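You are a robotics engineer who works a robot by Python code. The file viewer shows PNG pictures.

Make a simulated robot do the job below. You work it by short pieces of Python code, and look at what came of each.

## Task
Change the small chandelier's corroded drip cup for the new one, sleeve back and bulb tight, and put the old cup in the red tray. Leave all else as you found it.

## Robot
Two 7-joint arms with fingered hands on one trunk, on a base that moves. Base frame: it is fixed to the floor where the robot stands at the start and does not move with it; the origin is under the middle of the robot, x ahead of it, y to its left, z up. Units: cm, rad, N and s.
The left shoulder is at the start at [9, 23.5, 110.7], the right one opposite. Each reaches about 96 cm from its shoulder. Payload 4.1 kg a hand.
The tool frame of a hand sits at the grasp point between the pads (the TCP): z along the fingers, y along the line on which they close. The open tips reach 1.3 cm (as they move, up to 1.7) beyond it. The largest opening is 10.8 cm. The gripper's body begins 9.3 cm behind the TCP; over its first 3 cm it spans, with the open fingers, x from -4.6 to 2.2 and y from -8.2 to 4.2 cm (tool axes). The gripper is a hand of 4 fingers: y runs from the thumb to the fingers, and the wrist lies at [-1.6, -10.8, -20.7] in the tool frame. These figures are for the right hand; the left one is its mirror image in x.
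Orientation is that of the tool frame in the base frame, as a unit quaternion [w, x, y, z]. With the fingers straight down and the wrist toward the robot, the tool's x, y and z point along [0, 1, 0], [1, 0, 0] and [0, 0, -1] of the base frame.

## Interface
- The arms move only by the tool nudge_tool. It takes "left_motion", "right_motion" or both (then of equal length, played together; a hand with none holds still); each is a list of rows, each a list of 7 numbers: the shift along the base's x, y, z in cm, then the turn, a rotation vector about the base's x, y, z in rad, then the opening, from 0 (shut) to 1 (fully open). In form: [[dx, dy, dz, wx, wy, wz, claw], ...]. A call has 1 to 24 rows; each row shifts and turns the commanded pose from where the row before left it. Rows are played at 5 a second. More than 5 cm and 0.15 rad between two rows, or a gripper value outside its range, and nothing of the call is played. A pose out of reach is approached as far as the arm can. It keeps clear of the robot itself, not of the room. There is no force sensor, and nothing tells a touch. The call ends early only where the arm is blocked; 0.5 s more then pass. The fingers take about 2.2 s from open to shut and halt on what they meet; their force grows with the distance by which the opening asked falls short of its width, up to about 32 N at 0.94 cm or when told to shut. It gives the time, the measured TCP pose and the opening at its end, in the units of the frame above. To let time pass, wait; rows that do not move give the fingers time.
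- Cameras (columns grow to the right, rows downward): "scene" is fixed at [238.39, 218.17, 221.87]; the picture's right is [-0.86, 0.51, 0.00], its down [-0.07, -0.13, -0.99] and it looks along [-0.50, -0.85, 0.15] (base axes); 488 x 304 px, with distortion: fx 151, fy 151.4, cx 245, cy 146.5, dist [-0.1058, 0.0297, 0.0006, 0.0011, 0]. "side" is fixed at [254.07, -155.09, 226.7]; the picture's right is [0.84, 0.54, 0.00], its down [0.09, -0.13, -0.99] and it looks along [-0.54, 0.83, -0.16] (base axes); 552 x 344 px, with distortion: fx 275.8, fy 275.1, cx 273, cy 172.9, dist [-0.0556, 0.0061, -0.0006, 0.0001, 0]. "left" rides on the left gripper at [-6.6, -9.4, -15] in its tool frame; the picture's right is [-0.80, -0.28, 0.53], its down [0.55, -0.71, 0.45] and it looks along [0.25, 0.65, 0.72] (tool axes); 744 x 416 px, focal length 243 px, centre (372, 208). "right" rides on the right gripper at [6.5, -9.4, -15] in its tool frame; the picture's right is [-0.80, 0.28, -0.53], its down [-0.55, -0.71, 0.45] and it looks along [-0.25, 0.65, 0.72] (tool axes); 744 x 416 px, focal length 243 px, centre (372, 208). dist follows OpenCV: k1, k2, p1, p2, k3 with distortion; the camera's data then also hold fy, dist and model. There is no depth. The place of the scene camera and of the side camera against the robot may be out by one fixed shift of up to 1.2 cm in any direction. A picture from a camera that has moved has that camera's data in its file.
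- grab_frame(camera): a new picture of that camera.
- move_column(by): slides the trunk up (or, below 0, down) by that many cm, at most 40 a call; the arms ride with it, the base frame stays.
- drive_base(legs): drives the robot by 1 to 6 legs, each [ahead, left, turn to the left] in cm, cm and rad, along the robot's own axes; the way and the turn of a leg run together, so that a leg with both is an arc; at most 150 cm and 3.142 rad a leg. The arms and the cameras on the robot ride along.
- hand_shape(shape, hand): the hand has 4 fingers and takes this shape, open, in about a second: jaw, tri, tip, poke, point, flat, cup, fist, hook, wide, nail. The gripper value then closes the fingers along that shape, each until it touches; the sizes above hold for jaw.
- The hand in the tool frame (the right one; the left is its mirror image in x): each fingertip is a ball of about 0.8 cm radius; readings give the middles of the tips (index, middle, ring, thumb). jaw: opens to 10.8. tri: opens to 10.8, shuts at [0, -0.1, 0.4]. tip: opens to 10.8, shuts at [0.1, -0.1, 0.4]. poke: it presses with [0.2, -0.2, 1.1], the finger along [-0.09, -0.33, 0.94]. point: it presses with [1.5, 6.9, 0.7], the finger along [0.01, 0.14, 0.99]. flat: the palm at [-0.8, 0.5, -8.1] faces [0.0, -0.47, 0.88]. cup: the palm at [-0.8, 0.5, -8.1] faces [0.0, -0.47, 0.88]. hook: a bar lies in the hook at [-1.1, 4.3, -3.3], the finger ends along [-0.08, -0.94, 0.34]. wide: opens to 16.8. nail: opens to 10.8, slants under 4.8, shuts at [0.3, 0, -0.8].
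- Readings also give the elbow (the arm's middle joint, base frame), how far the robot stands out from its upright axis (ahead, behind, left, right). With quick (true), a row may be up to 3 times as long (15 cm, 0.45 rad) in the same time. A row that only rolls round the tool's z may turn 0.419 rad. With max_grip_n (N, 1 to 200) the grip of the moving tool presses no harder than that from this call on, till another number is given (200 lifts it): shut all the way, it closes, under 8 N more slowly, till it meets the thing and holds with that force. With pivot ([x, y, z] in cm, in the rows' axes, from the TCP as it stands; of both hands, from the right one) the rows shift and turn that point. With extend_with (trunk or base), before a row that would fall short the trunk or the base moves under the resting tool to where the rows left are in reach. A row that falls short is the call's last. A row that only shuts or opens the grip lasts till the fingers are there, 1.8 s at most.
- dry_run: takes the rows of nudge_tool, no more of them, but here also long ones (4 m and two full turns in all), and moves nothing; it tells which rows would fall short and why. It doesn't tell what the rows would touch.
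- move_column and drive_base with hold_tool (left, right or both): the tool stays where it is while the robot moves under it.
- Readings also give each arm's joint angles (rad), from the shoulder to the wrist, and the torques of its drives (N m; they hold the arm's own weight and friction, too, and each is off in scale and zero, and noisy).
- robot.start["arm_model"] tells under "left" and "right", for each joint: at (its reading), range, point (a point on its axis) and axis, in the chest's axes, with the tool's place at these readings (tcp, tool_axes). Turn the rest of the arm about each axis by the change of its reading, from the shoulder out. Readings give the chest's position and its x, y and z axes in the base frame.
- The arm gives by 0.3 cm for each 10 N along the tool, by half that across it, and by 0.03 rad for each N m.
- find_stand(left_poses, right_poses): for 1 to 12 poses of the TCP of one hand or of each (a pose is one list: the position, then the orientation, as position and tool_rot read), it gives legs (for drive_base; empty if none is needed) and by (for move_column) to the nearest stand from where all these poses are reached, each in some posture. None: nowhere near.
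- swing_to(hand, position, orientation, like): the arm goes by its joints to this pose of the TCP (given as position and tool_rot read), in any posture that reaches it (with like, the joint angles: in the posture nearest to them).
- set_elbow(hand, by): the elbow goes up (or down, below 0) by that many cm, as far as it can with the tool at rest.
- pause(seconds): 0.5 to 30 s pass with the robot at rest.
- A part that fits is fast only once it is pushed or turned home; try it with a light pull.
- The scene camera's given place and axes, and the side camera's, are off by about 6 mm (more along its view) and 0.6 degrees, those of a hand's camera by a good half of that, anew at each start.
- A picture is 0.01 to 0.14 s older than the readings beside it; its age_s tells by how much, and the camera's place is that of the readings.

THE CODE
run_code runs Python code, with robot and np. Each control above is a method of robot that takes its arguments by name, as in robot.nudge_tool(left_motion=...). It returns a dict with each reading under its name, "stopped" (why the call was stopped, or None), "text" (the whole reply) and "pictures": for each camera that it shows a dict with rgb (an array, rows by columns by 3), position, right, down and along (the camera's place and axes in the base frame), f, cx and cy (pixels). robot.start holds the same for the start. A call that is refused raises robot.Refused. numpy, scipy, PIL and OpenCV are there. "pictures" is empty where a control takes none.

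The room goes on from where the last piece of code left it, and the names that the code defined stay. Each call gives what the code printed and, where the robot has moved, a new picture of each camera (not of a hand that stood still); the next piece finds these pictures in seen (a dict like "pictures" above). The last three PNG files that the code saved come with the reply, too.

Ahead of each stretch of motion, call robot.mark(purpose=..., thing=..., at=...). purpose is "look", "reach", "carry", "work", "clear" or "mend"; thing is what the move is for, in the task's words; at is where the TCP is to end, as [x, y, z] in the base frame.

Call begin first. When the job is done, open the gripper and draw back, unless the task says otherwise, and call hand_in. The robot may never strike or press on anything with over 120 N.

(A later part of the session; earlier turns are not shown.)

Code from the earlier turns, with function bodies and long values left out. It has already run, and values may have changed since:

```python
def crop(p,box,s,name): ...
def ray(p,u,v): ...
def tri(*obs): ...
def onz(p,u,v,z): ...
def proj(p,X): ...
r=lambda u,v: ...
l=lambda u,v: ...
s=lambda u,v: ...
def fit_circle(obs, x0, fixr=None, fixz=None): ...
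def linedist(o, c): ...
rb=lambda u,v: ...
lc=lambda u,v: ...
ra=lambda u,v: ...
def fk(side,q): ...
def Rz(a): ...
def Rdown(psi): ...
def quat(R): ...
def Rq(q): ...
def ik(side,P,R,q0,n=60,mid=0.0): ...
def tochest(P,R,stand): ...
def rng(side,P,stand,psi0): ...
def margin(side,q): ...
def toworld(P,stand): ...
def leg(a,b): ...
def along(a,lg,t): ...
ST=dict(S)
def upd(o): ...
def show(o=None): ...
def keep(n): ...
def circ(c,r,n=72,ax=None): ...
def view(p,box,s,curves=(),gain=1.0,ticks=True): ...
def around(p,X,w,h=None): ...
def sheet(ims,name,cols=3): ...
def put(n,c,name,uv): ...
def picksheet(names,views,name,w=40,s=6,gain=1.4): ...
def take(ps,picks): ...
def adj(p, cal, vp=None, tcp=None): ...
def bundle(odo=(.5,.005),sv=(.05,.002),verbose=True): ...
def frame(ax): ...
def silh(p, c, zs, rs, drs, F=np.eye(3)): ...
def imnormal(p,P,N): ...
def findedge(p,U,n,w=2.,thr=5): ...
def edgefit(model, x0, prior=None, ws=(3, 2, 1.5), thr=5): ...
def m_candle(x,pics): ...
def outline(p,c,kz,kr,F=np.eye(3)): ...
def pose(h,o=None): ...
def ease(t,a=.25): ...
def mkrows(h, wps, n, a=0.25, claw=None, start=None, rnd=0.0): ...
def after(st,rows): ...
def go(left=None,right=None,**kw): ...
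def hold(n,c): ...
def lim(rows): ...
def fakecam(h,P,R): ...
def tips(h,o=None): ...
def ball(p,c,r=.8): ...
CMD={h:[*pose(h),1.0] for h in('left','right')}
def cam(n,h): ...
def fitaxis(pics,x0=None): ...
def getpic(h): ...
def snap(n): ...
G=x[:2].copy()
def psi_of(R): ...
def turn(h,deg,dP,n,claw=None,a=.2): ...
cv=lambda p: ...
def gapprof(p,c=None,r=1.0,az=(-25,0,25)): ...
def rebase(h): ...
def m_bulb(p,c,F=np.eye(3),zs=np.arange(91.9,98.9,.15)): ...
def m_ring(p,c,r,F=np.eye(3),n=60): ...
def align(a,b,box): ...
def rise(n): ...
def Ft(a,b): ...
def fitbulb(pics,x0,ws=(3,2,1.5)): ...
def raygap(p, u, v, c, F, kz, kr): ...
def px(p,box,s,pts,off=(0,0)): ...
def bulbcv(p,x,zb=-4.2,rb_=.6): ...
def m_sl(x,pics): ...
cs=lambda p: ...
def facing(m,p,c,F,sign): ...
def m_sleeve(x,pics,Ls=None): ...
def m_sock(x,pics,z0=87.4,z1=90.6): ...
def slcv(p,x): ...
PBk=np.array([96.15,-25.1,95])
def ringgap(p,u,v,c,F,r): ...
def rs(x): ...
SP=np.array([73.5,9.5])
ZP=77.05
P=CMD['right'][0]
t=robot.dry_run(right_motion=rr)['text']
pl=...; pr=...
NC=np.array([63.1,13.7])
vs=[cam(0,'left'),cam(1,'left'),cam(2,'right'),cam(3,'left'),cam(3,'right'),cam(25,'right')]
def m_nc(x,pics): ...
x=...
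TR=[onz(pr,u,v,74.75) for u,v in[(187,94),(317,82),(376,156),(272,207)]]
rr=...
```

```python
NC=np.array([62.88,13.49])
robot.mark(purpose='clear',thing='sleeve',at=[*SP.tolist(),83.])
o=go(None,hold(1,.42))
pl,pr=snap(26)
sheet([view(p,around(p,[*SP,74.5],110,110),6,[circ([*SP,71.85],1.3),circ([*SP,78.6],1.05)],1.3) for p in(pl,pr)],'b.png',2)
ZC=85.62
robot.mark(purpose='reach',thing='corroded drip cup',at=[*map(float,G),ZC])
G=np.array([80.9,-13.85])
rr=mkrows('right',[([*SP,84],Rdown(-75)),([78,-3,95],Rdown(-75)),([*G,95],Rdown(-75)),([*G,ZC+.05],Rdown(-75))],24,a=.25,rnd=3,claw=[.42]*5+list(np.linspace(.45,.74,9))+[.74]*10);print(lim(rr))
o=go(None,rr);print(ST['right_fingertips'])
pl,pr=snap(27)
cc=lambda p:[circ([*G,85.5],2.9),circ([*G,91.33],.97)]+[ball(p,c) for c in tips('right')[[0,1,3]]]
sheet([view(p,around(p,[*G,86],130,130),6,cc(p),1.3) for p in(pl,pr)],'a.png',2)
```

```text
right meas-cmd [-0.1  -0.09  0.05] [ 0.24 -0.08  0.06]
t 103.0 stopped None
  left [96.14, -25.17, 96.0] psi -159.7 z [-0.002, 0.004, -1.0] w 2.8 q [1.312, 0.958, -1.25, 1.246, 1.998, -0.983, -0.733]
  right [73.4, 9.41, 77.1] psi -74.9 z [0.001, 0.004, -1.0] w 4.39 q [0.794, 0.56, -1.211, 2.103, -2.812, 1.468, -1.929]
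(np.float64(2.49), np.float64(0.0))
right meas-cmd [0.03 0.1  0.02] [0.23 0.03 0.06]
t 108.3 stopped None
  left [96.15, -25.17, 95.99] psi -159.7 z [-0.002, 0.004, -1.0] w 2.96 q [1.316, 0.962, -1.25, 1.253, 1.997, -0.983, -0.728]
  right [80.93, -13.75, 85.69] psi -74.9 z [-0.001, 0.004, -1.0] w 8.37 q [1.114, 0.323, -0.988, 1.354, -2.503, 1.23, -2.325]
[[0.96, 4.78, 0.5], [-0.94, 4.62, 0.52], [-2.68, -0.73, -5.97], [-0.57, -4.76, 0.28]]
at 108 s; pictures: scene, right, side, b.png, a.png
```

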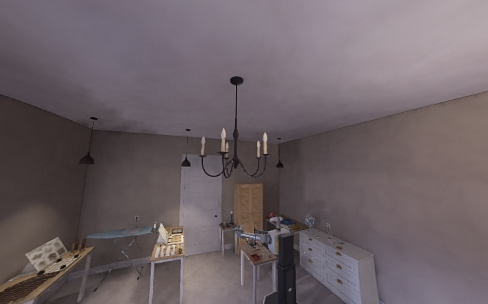

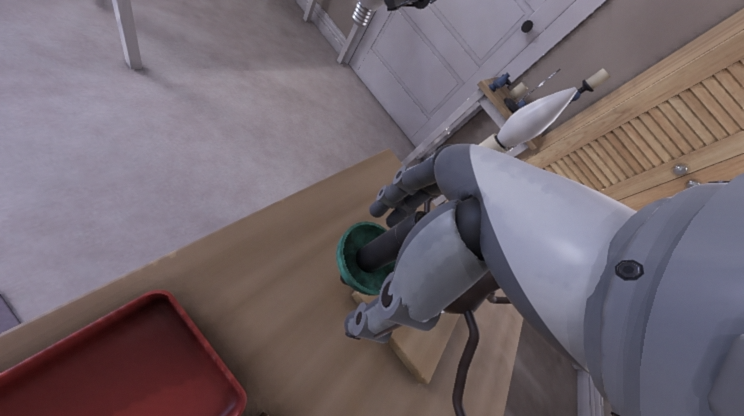

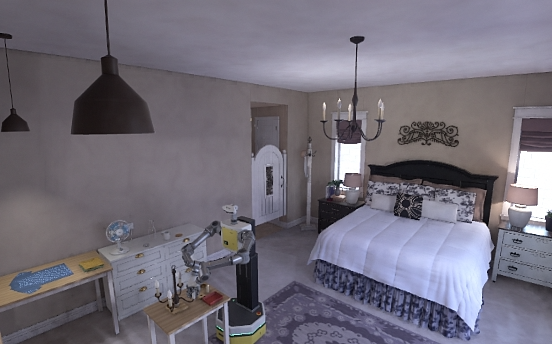

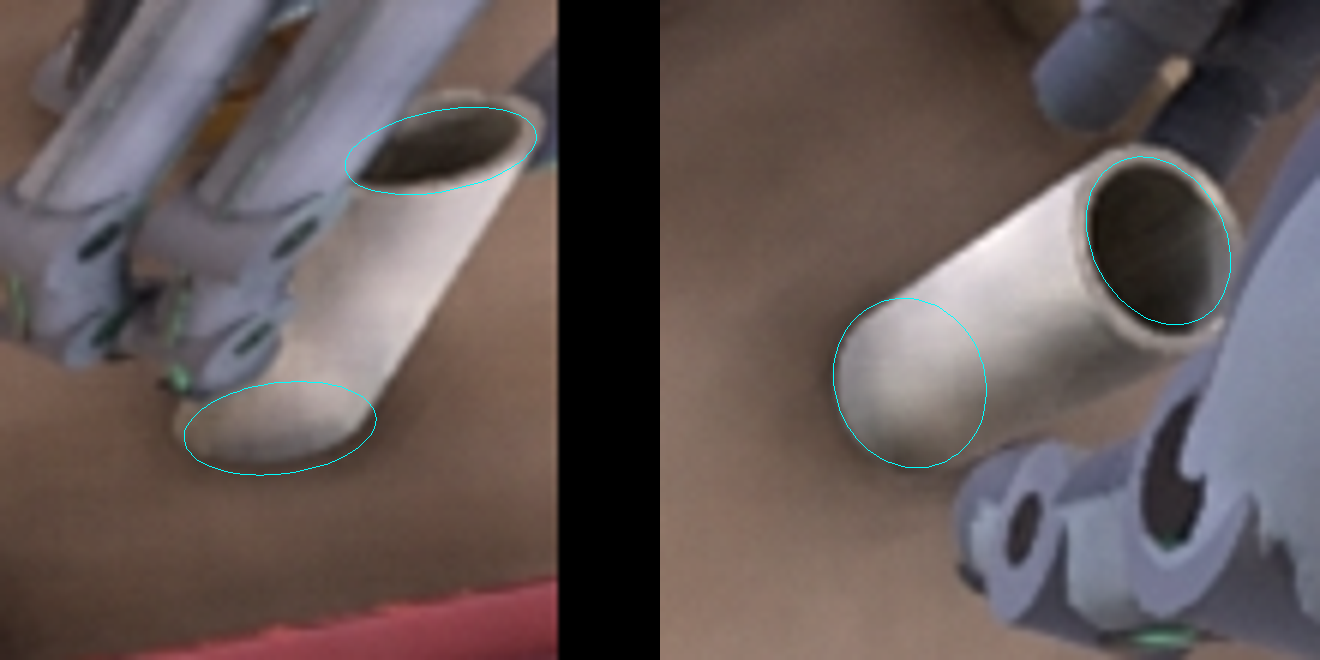

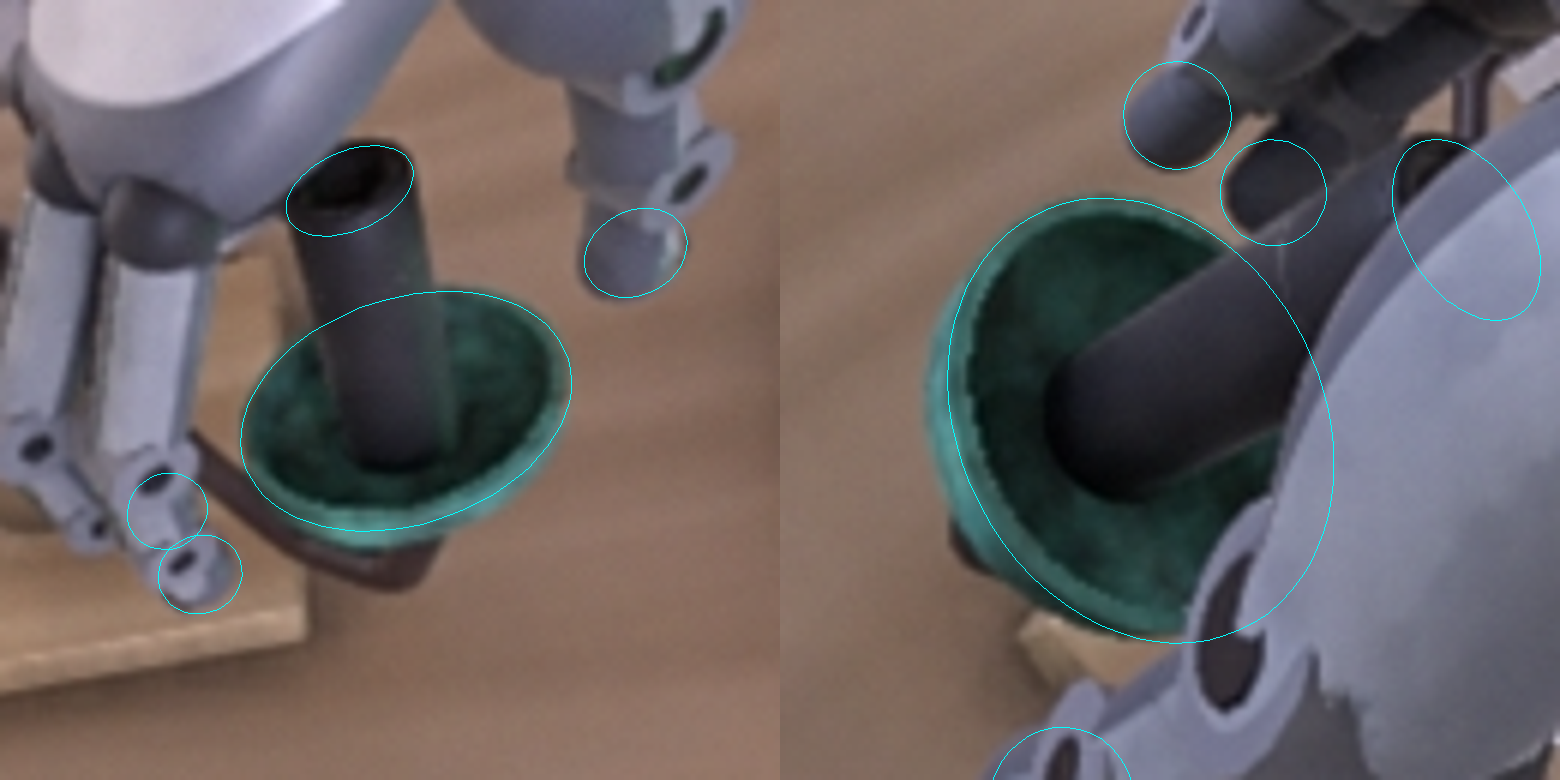

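```python
o=go(None,[[0,-.05,-.07,0,0,0,.66]]+hold(1,0),max_grip_n=7);print(ST['right_fingertips'],ST['left_fingertips'])
pl,pr=snap(28)
sheet([view(p,around(p,[*G,86],130,130),6,cc(p),1.3) for p in(pl,pr)],'a.png',2)
```

```text
right meas-cmd [-0.04 -0.04 -0.1 ] [0.23 0.03 0.06]
t 111.2 stopped None
  left [96.16, -25.19, 95.99] psi -159.7 z [-0.002, 0.004, -1.0] w 2.98 q [1.316, 0.962, -1.25, 1.253, 1.997, -0.983, -0.728]
  right [80.86, -13.94, 85.5] psi -74.9 z [-0.001, 0.004, -1.0] w 5.06 q [1.114, 0.321, -0.988, 1.353, -2.503, 1.227, -2.325]
[[1.04, 3.16, 0.44], [-0.99, 3.1, 0.35], [-2.75, -0.74, -6.47], [-0.35, -3.55, 0.23]] [[-0.86, 1.9, 0.41], [0.92, 2.1, 0.36], [2.71, -0.55, -7.11], [0.19, -2.25, 0.15]]
at 111 s; pictures: scene, right, side, a.png
```

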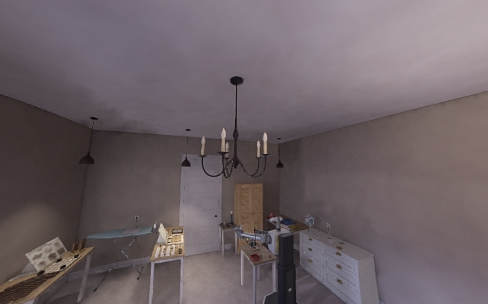

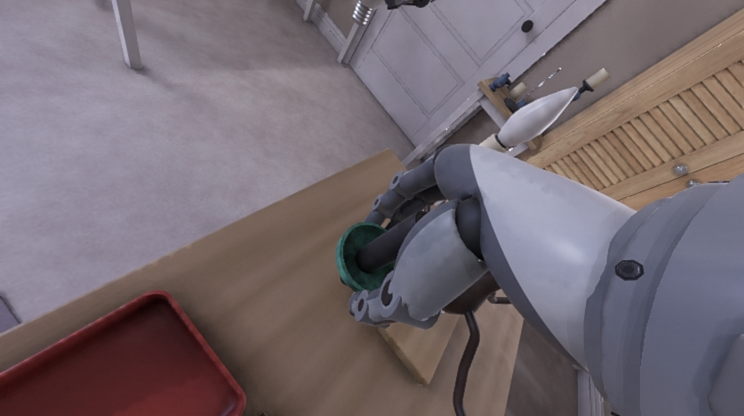

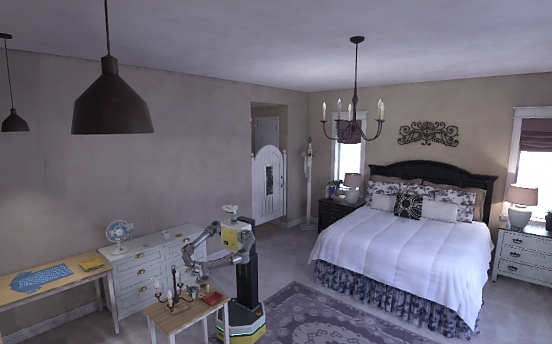

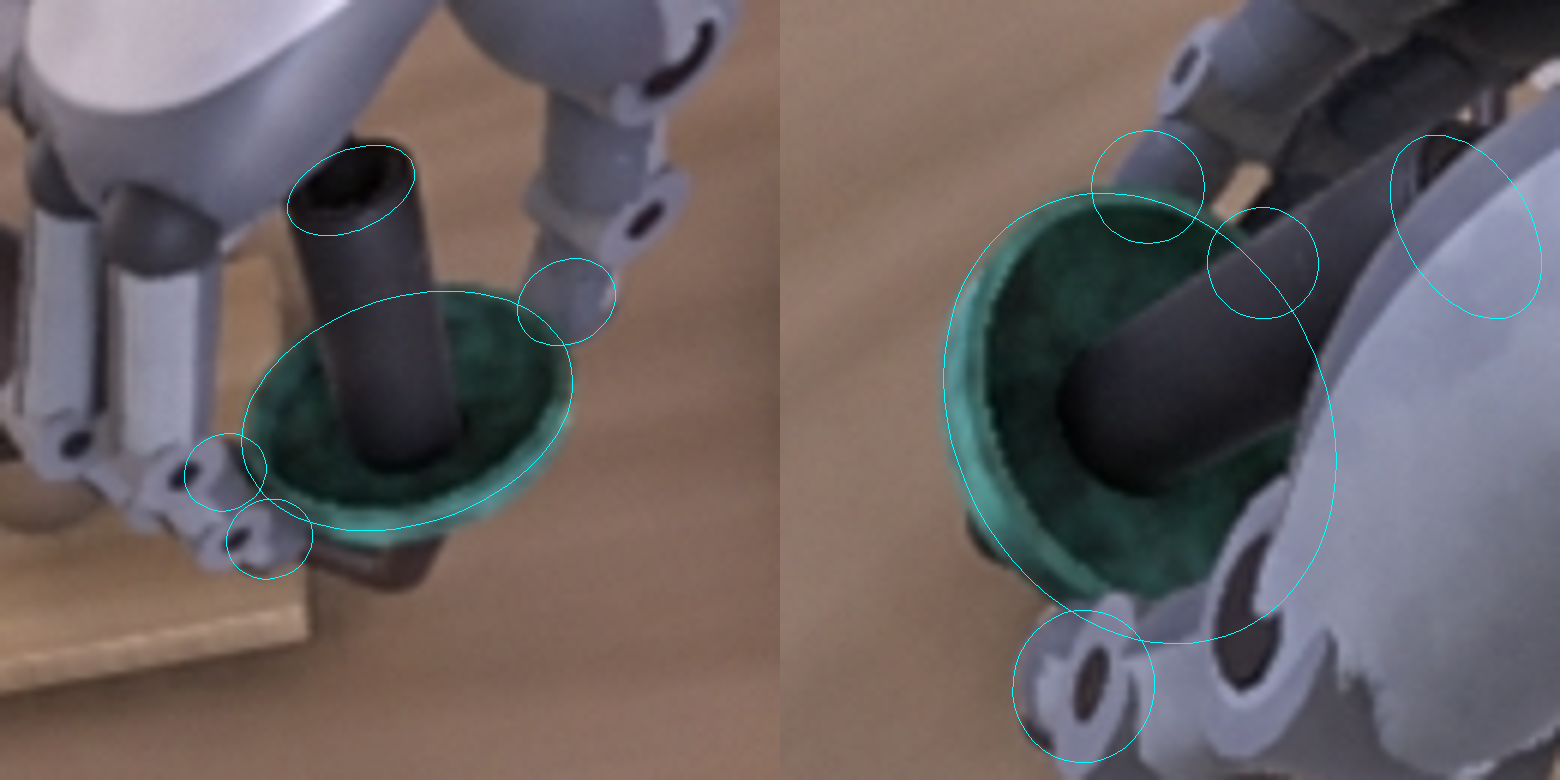

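```python
robot.mark(purpose='carry',thing='corroded drip cup to the red tray',at=[86.3,3.3,73.6])
P=CMD['right'][0]
o=go(None,mkrows('right',[(P+[0,0,8.8],Rdown(-75))],13));print(ST['right_fingertips'],ST['right_joint torques'])
pl,pr=snap(29)
sheet([view(p,around(p,[*G,91],130,150),6,[circ([*G,94.3],2.9),circ([*G,91.33],.97)],1.3) for p in(pl,pr)],'a.png',2)
sheet([view(cam(n,'left'),(330,200,430,320),6,(),1.5) for n in(21,24,26,29)]+[view(cam(n,'right'),around(cam(n,'right'),PBk+[0,0,1],100,120),6,(),1.5) for n in(24,29)],'b.png',3)
```

```text
right meas-cmd [-0.11  0.1   0.02] [ 0.24 -0.08  0.06]
t 114.3 stopped None
  left [96.15, -25.18, 96.0] psi -159.7 z [-0.002, 0.004, -1.0] w 2.85 q [1.312, 0.96, -1.25, 1.251, 1.997, -0.979, -0.73]
  right [80.79, -13.8, 94.42] psi -74.9 z [0.001, 0.004, -1.0] w 5.06 q [1.218, 0.363, -0.927, 1.426, -2.407, 1.358, -2.328]
[[1.04, 3.16, 0.44], [-0.99, 3.1, 0.35], [-2.69, -0.54, -7.12], [-0.35, -3.55, 0.23]] [23.81, 4.9, 9.94, 3.51, 0.37, -0.59, 0.11]
at 114 s; pictures: scene, right, side, a.png, b.png
```

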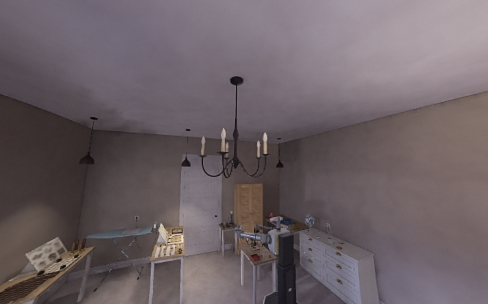

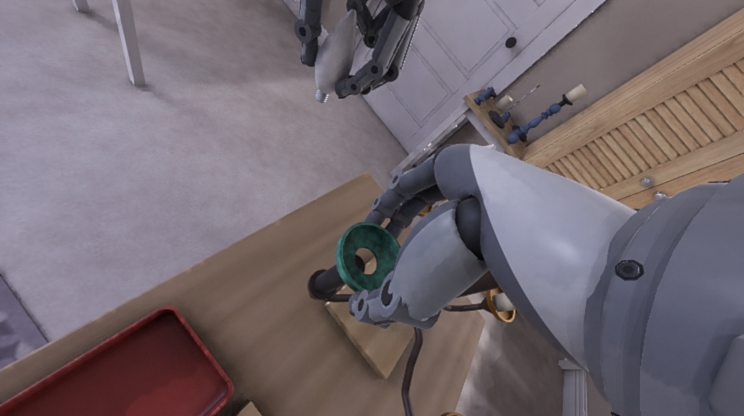

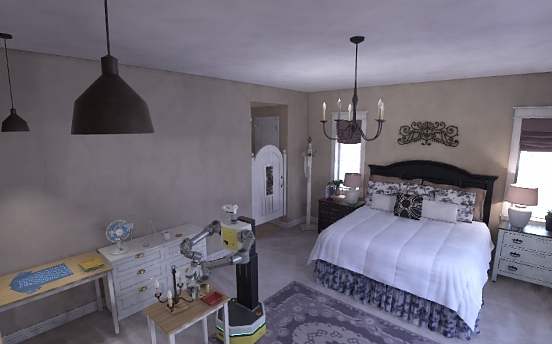

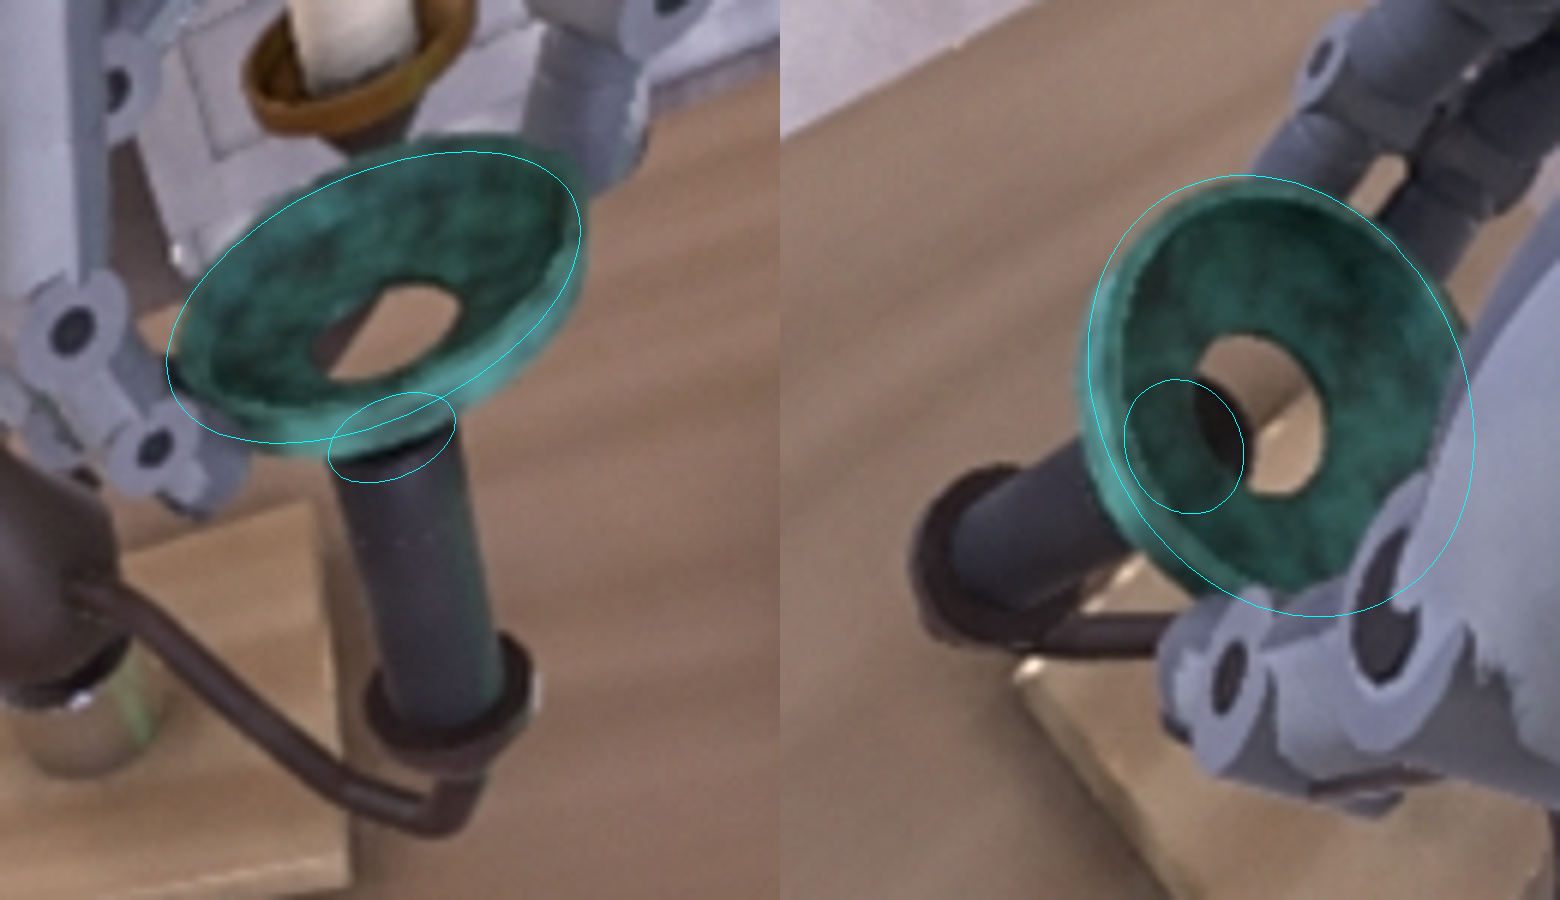

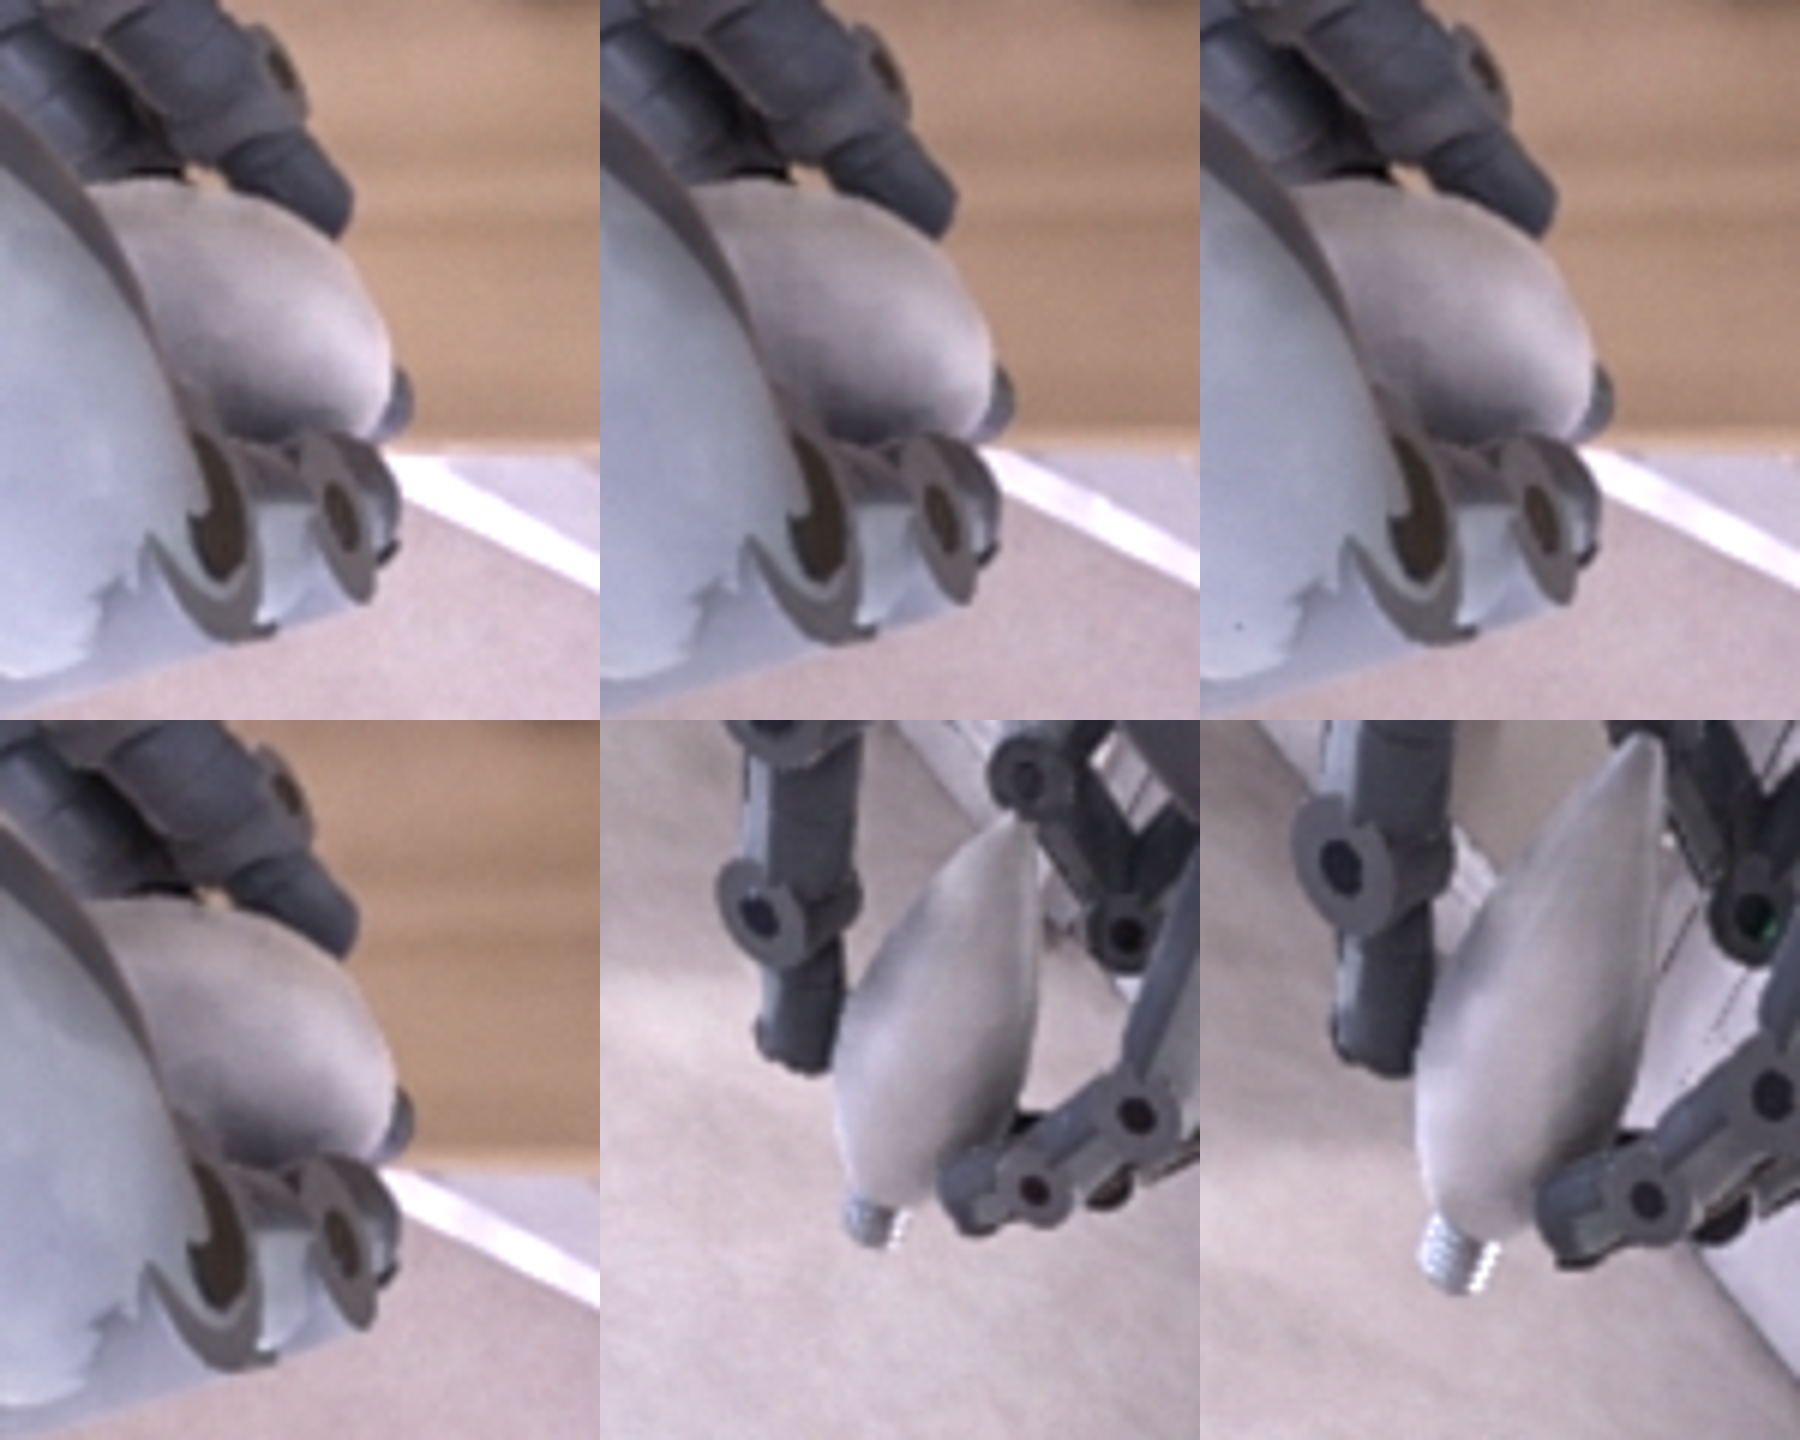

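```python
TC=np.array([86.35,3.3]);ZT=73.5
P=CMD['right'][0]
rr=mkrows('right',[(P+[2,6,0],Rdown(-80)),([*TC,82],Rdown(-95)),([*TC,ZT],Rdown(-95))],21,a=.35,rnd=3.);print(lim(rr))
t=robot.dry_run(right_motion=rr)['text'];print(t)
if t.startswith('every'):
    o=go(None,rr);print(ST['right_fingertips'],ST['right_joint torques'])
    pl,pr=snap(30)
    sheet([view(p,around(p,[*TC,73],170,150),4.5,[circ([*TC,73.3],2.9)],1.5) for p in(pl,pr)],'a.png',2)
```

```text
(np.float64(2.34), np.float64(0.036))
every row is in reach
right fingertips at the last pose, as now bent (base frame): [[87.0, 0.1, 73.1], [85.0, 0.3, 73.1], [83.6, 4.1, 80.6], [86.3, 6.9, 73.2]]
right meas-cmd [-0.06  0.05  0.13] [-0.   -0.11 -0.04]
t 119.0 stopped None
  left [96.14, -25.15, 96.01] psi -159.7 z [-0.0, 0.003, -1.0] w 2.78 q [1.312, 0.958, -1.25, 1.248, 1.997, -0.981, -0.731]
  right [86.29, 3.35, 73.63] psi -95.0 z [0.002, -0.0, -1.0] w 5.03 q [1.157, 0.134, -1.497, 1.543, -2.663, 1.491, -1.375]
[[1.02, 3.15, 0.35], [-0.92, 3.04, 0.41], [-2.69, -0.54, -7.12], [-0.35, -3.55, 0.23]] [16.68, 0.13, 6.98, 3.59, 0.33, 0.01, 0.06]
at 119 s; pictures: scene, right, side, a.png
```

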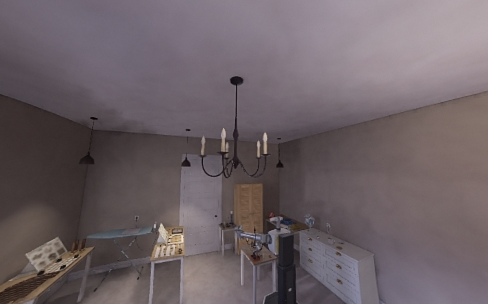

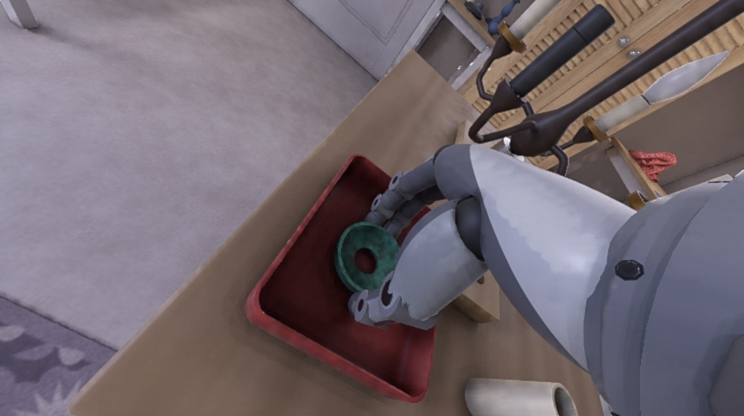

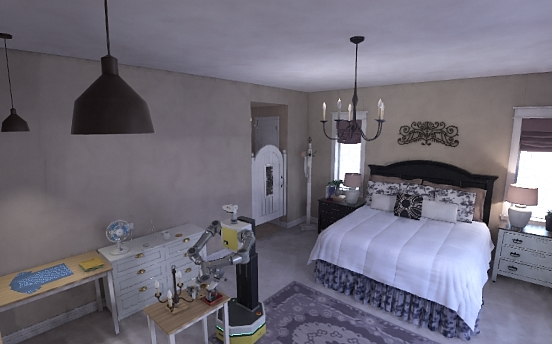

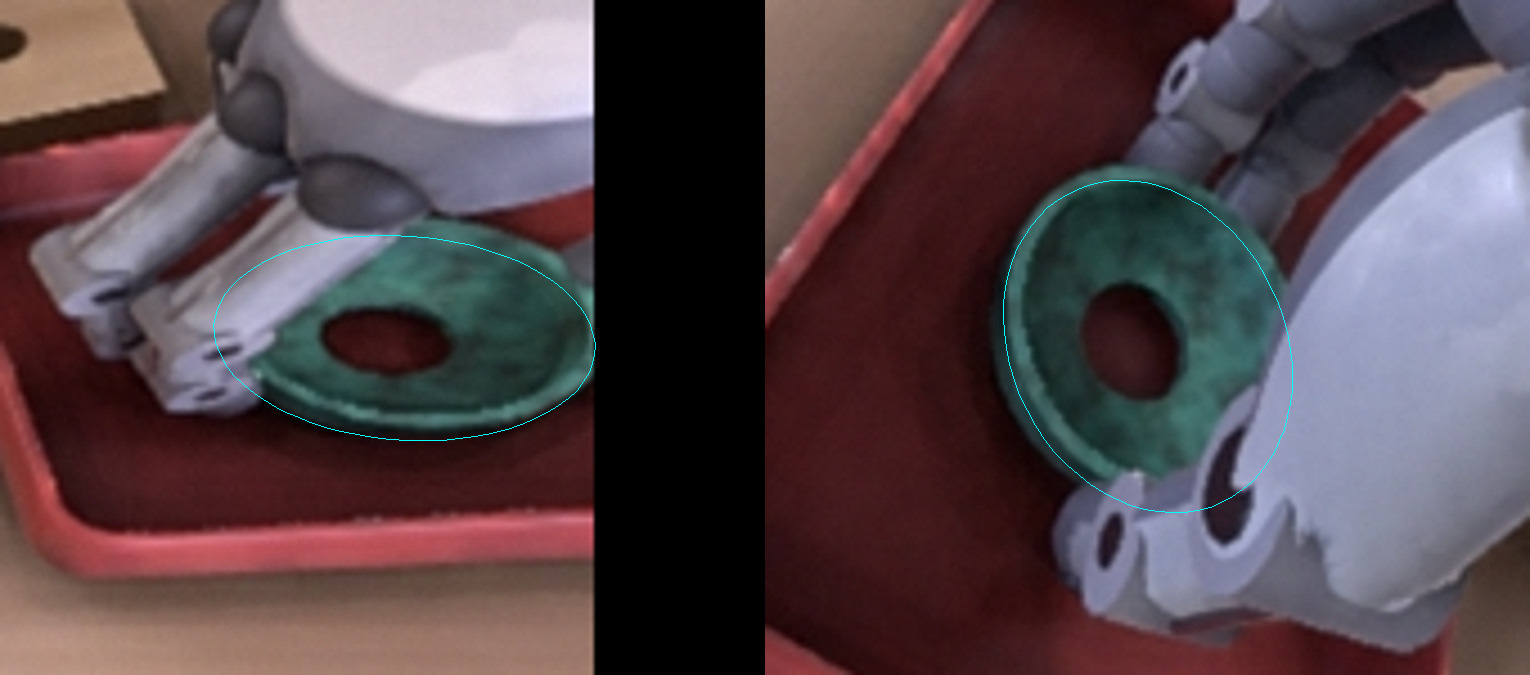

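```python
for ps in(-95,-105):
    rr=mkrows('right',[([*TC,83.5],Rdown(-95)),([*NC,83.5],Rdown(ps)),([*NC,73.1],Rdown(ps))],24,rnd=3)
    print(ps,robot.dry_run(right_motion=rr)['text'])
robot.mark(purpose='clear',thing='corroded drip cup',at=[*TC.tolist(),83.])
o=go(None,[[0,0,-.15,0,0,0,0.]]+hold(1,.64))
pl,pr=snap(31)
sheet([view(p,around(p,[*TC,73],170,150),4.5,[circ([*TC,73.3],2.9)],1.5) for p in(pl,pr)],'a.png',2)
```

```text
-95 every row is in reach
right fingertips at the last pose, as now bent (base frame): [[63.6, 10.4, 72.7], [61.7, 10.5, 72.7], [60.2, 14.3, 80.2], [62.9, 17.1, 72.8]]
-105 every row is in reach
right fingertips at the last pose, as now bent (base frame): [[63.0, 10.3, 72.7], [61.2, 10.8, 72.7], [60.4, 14.7, 80.2], [63.5, 17.1, 72.8]]
right meas-cmd [0.08 0.05 0.34] [-0.   -0.11 -0.04]
t 121.3 stopped None
  left [96.14, -25.14, 96.03] psi -159.7 z [-0.0, 0.003, -1.0] w 2.83 q [1.312, 0.956, -1.25, 1.246, 1.997, -0.981, -0.731]
  right [86.43, 3.35, 73.69] psi -95.0 z [0.002, -0.0, -1.0] w 6.22 q [1.157, 0.133, -1.497, 1.539, -2.662, 1.489, -1.375]
at 121 s; pictures: scene, right, side, a.png
```

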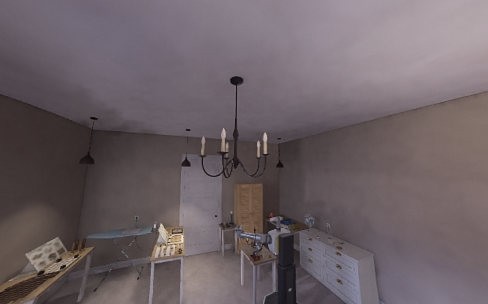

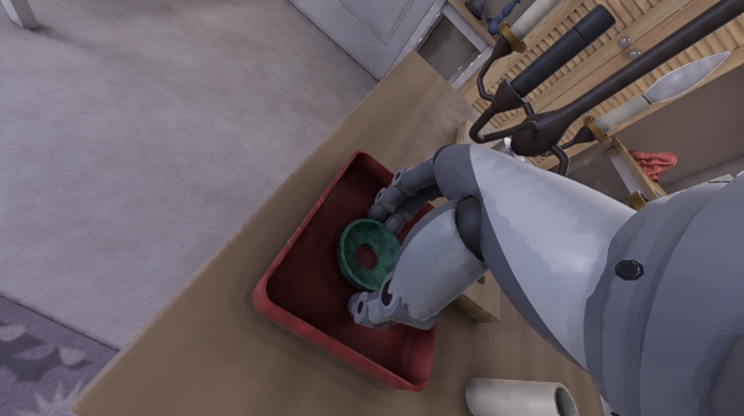

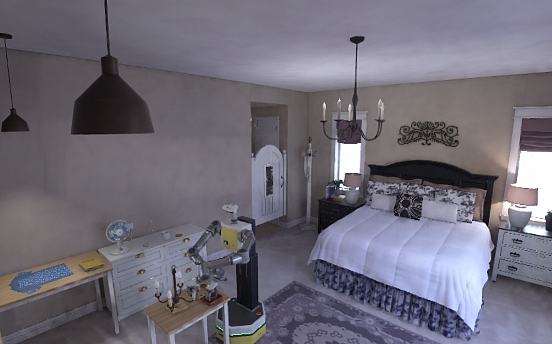

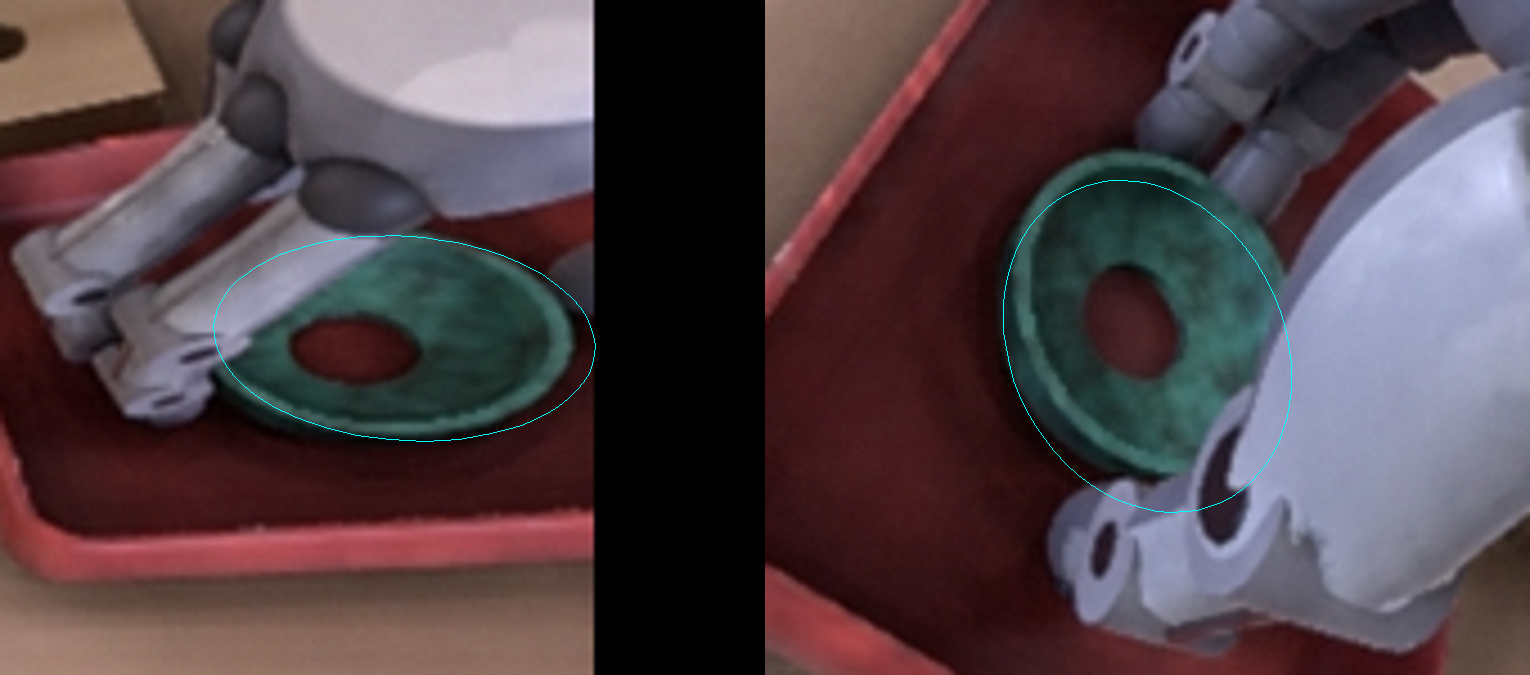

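```python
print(ST['right_fingertips'])
robot.mark(purpose='reach',thing='new drip cup',at=[*NC.tolist(),73.3])
rr=mkrows('right',[([*TC,84],Rdown(-95)),([*NC,84],Rdown(-95)),([*NC,74.3],Rdown(-95))],24,a=.25,rnd=3.5,claw=[.62]*6+list(np.linspace(.63,.72,8))+[.72]*10);print(lim(rr))
o=go(None,rr);print(ST['right_fingertips'],ST['right_joint torques'])
pl,pr=snap(32)
cn=lambda p:[circ([*NC,73.05],2.62),circ([*NC,72.09],1.09)]+[ball(p,c) for c in tips('right')[[0,1,3]]]
sheet([view(p,around(p,[*NC,73],130,130),6,cn(p),1.5) for p in(pl,pr)],'a.png',2)
```

```text
[[0.94, 4.19, 0.36], [-0.91, 3.79, 0.38], [-2.71, -0.74, -6.67], [-0.37, -3.7, 0.32]]
(np.float64(2.55), np.float64(0.0))
right meas-cmd [-0.01 -0.01  0.17] [ 0.22 -0.12 -0.04]
t 126.6 stopped None
  left [96.11, -25.17, 96.01] psi -159.7 z [0.001, 0.004, -1.0] w 2.83 q [1.316, 0.96, -1.25, 1.246, 1.998, -0.984, -0.731]
  right [62.87, 13.48, 74.47] psi -95.0 z [0.002, 0.004, -1.0] w 7.81 q [1.045, 0.712, -1.658, 2.238, -2.829, 1.55, -1.22]
[[1.01, 4.57, 0.39], [-0.91, 4.7, 0.38], [-2.7, -0.73, -5.96], [-0.46, -4.55, 0.25]] [15.1, 4.82, 6.27, 4.79, -0.13, 0.26, 0.18]
at 127 s; pictures: scene, right, side, a.png
```

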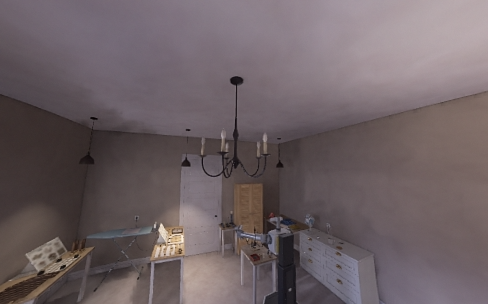

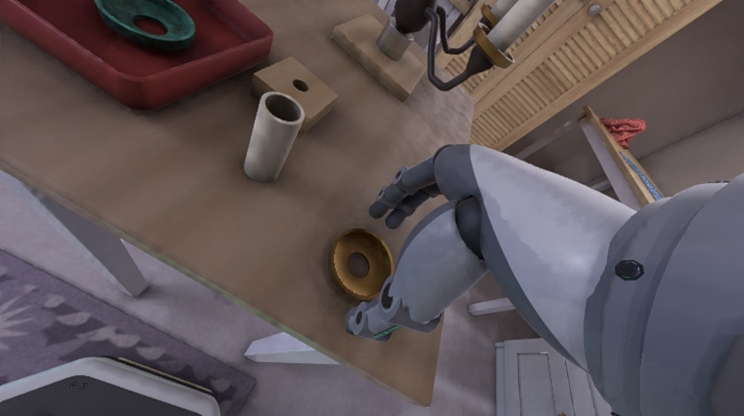

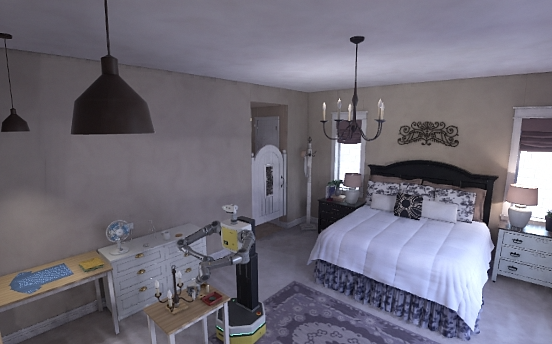

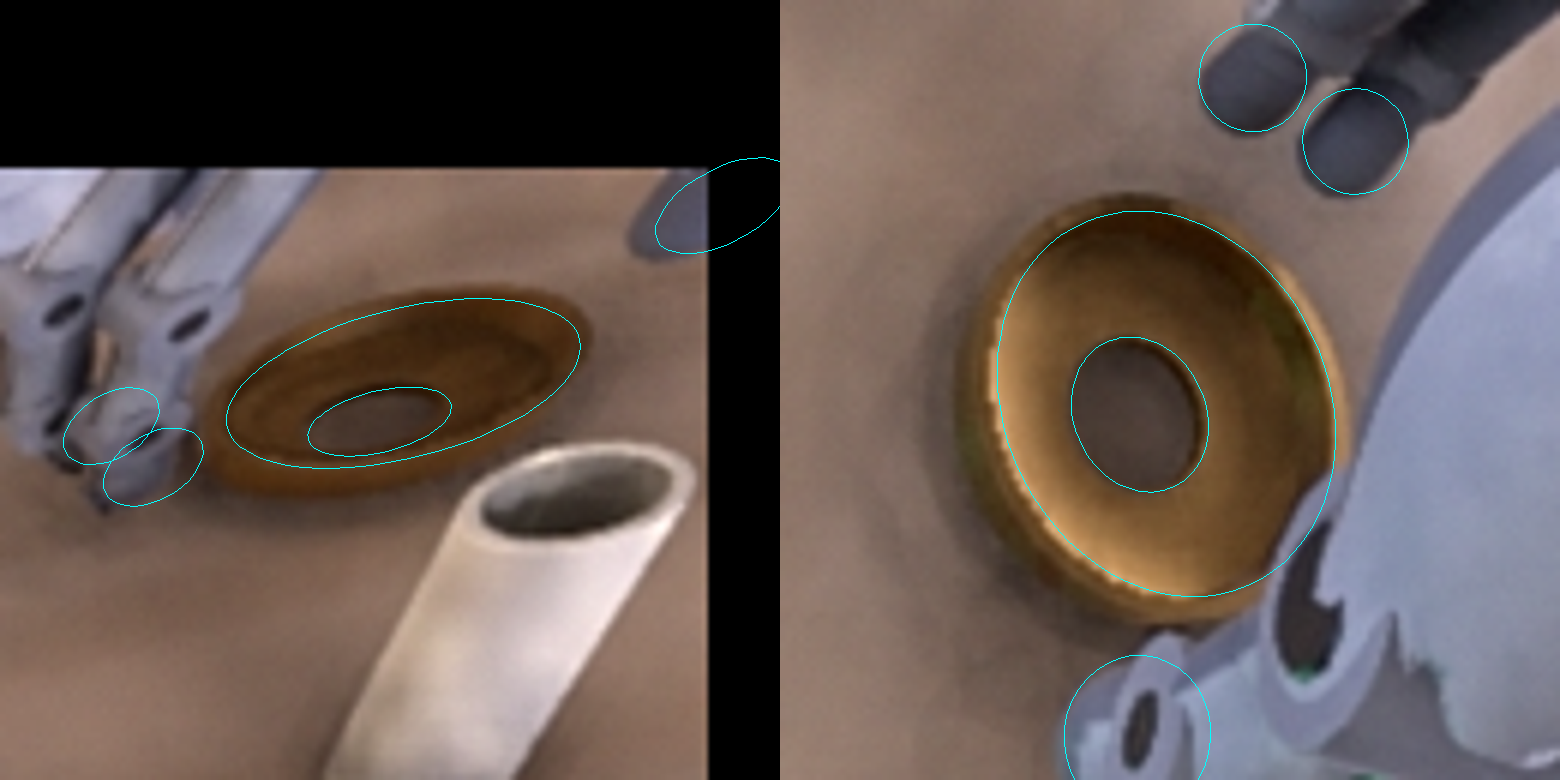

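```python
o=go(None,mkrows('right',[([*NC,73.13],Rdown(-95))],4,claw=.66));print(ST['right_fingertips'],ST['right_joint torques'])
o=go(None,hold(1,0),max_grip_n=7);print(ST['right_fingertips'],ST['right_joint torques'])
pl,pr=snap(33)
sheet([view(p,around(p,[*NC,73],130,130),6,cn(p),1.5) for p in(pl,pr)],'a.png',2)
```

```text
right meas-cmd [-0.05  0.14  0.12] [-0.12 -0.22 -0.04]
t 127.9 stopped None
  left [96.13, -25.15, 96.02] psi -159.7 z [-0.0, 0.003, -1.0] w 2.81 q [1.316, 0.958, -1.25, 1.246, 1.998, -0.984, -0.731]
  right [62.83, 13.63, 73.25] psi -95.0 z [0.004, -0.002, -1.0] w 7.12 q [1.03, 0.703, -1.672, 2.217, -2.857, 1.538, -1.216]
[[1.06, 4.36, 0.43], [-0.86, 4.32, 0.35], [-2.7, -0.73, -5.96], [-0.52, -4.29, 0.39]] [15.13, 5.58, 5.8, 4.08, 0.11, 0.19, 0.1]
right meas-cmd [-0.04 -0.06  0.19] [-0.24 -0.22 -0.04]
t 129.2 stopped None
  left [96.14, -25.16, 96.01] psi -159.7 z [-0.0, 0.003, -1.0] w 2.81 q [1.316, 0.958, -1.25, 1.246, 1.998, -0.984, -0.731]
  right [62.84, 13.43, 73.32] psi -95.0 z [0.004, -0.004, -1.0] w 5.41 q [1.03, 0.705, -1.672, 2.217, -2.859, 1.538, -1.216]
[[0.93, 3.45, 0.39], [-0.92, 3.1, 0.41], [-2.7, -0.73, -5.96], [-0.35, -3.79, 0.29]] [14.09, 5.94, 5.21, 4.42, 0.66, 0.12, -0.01]
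at 129 s; pictures: scene, right, side, a.png
```

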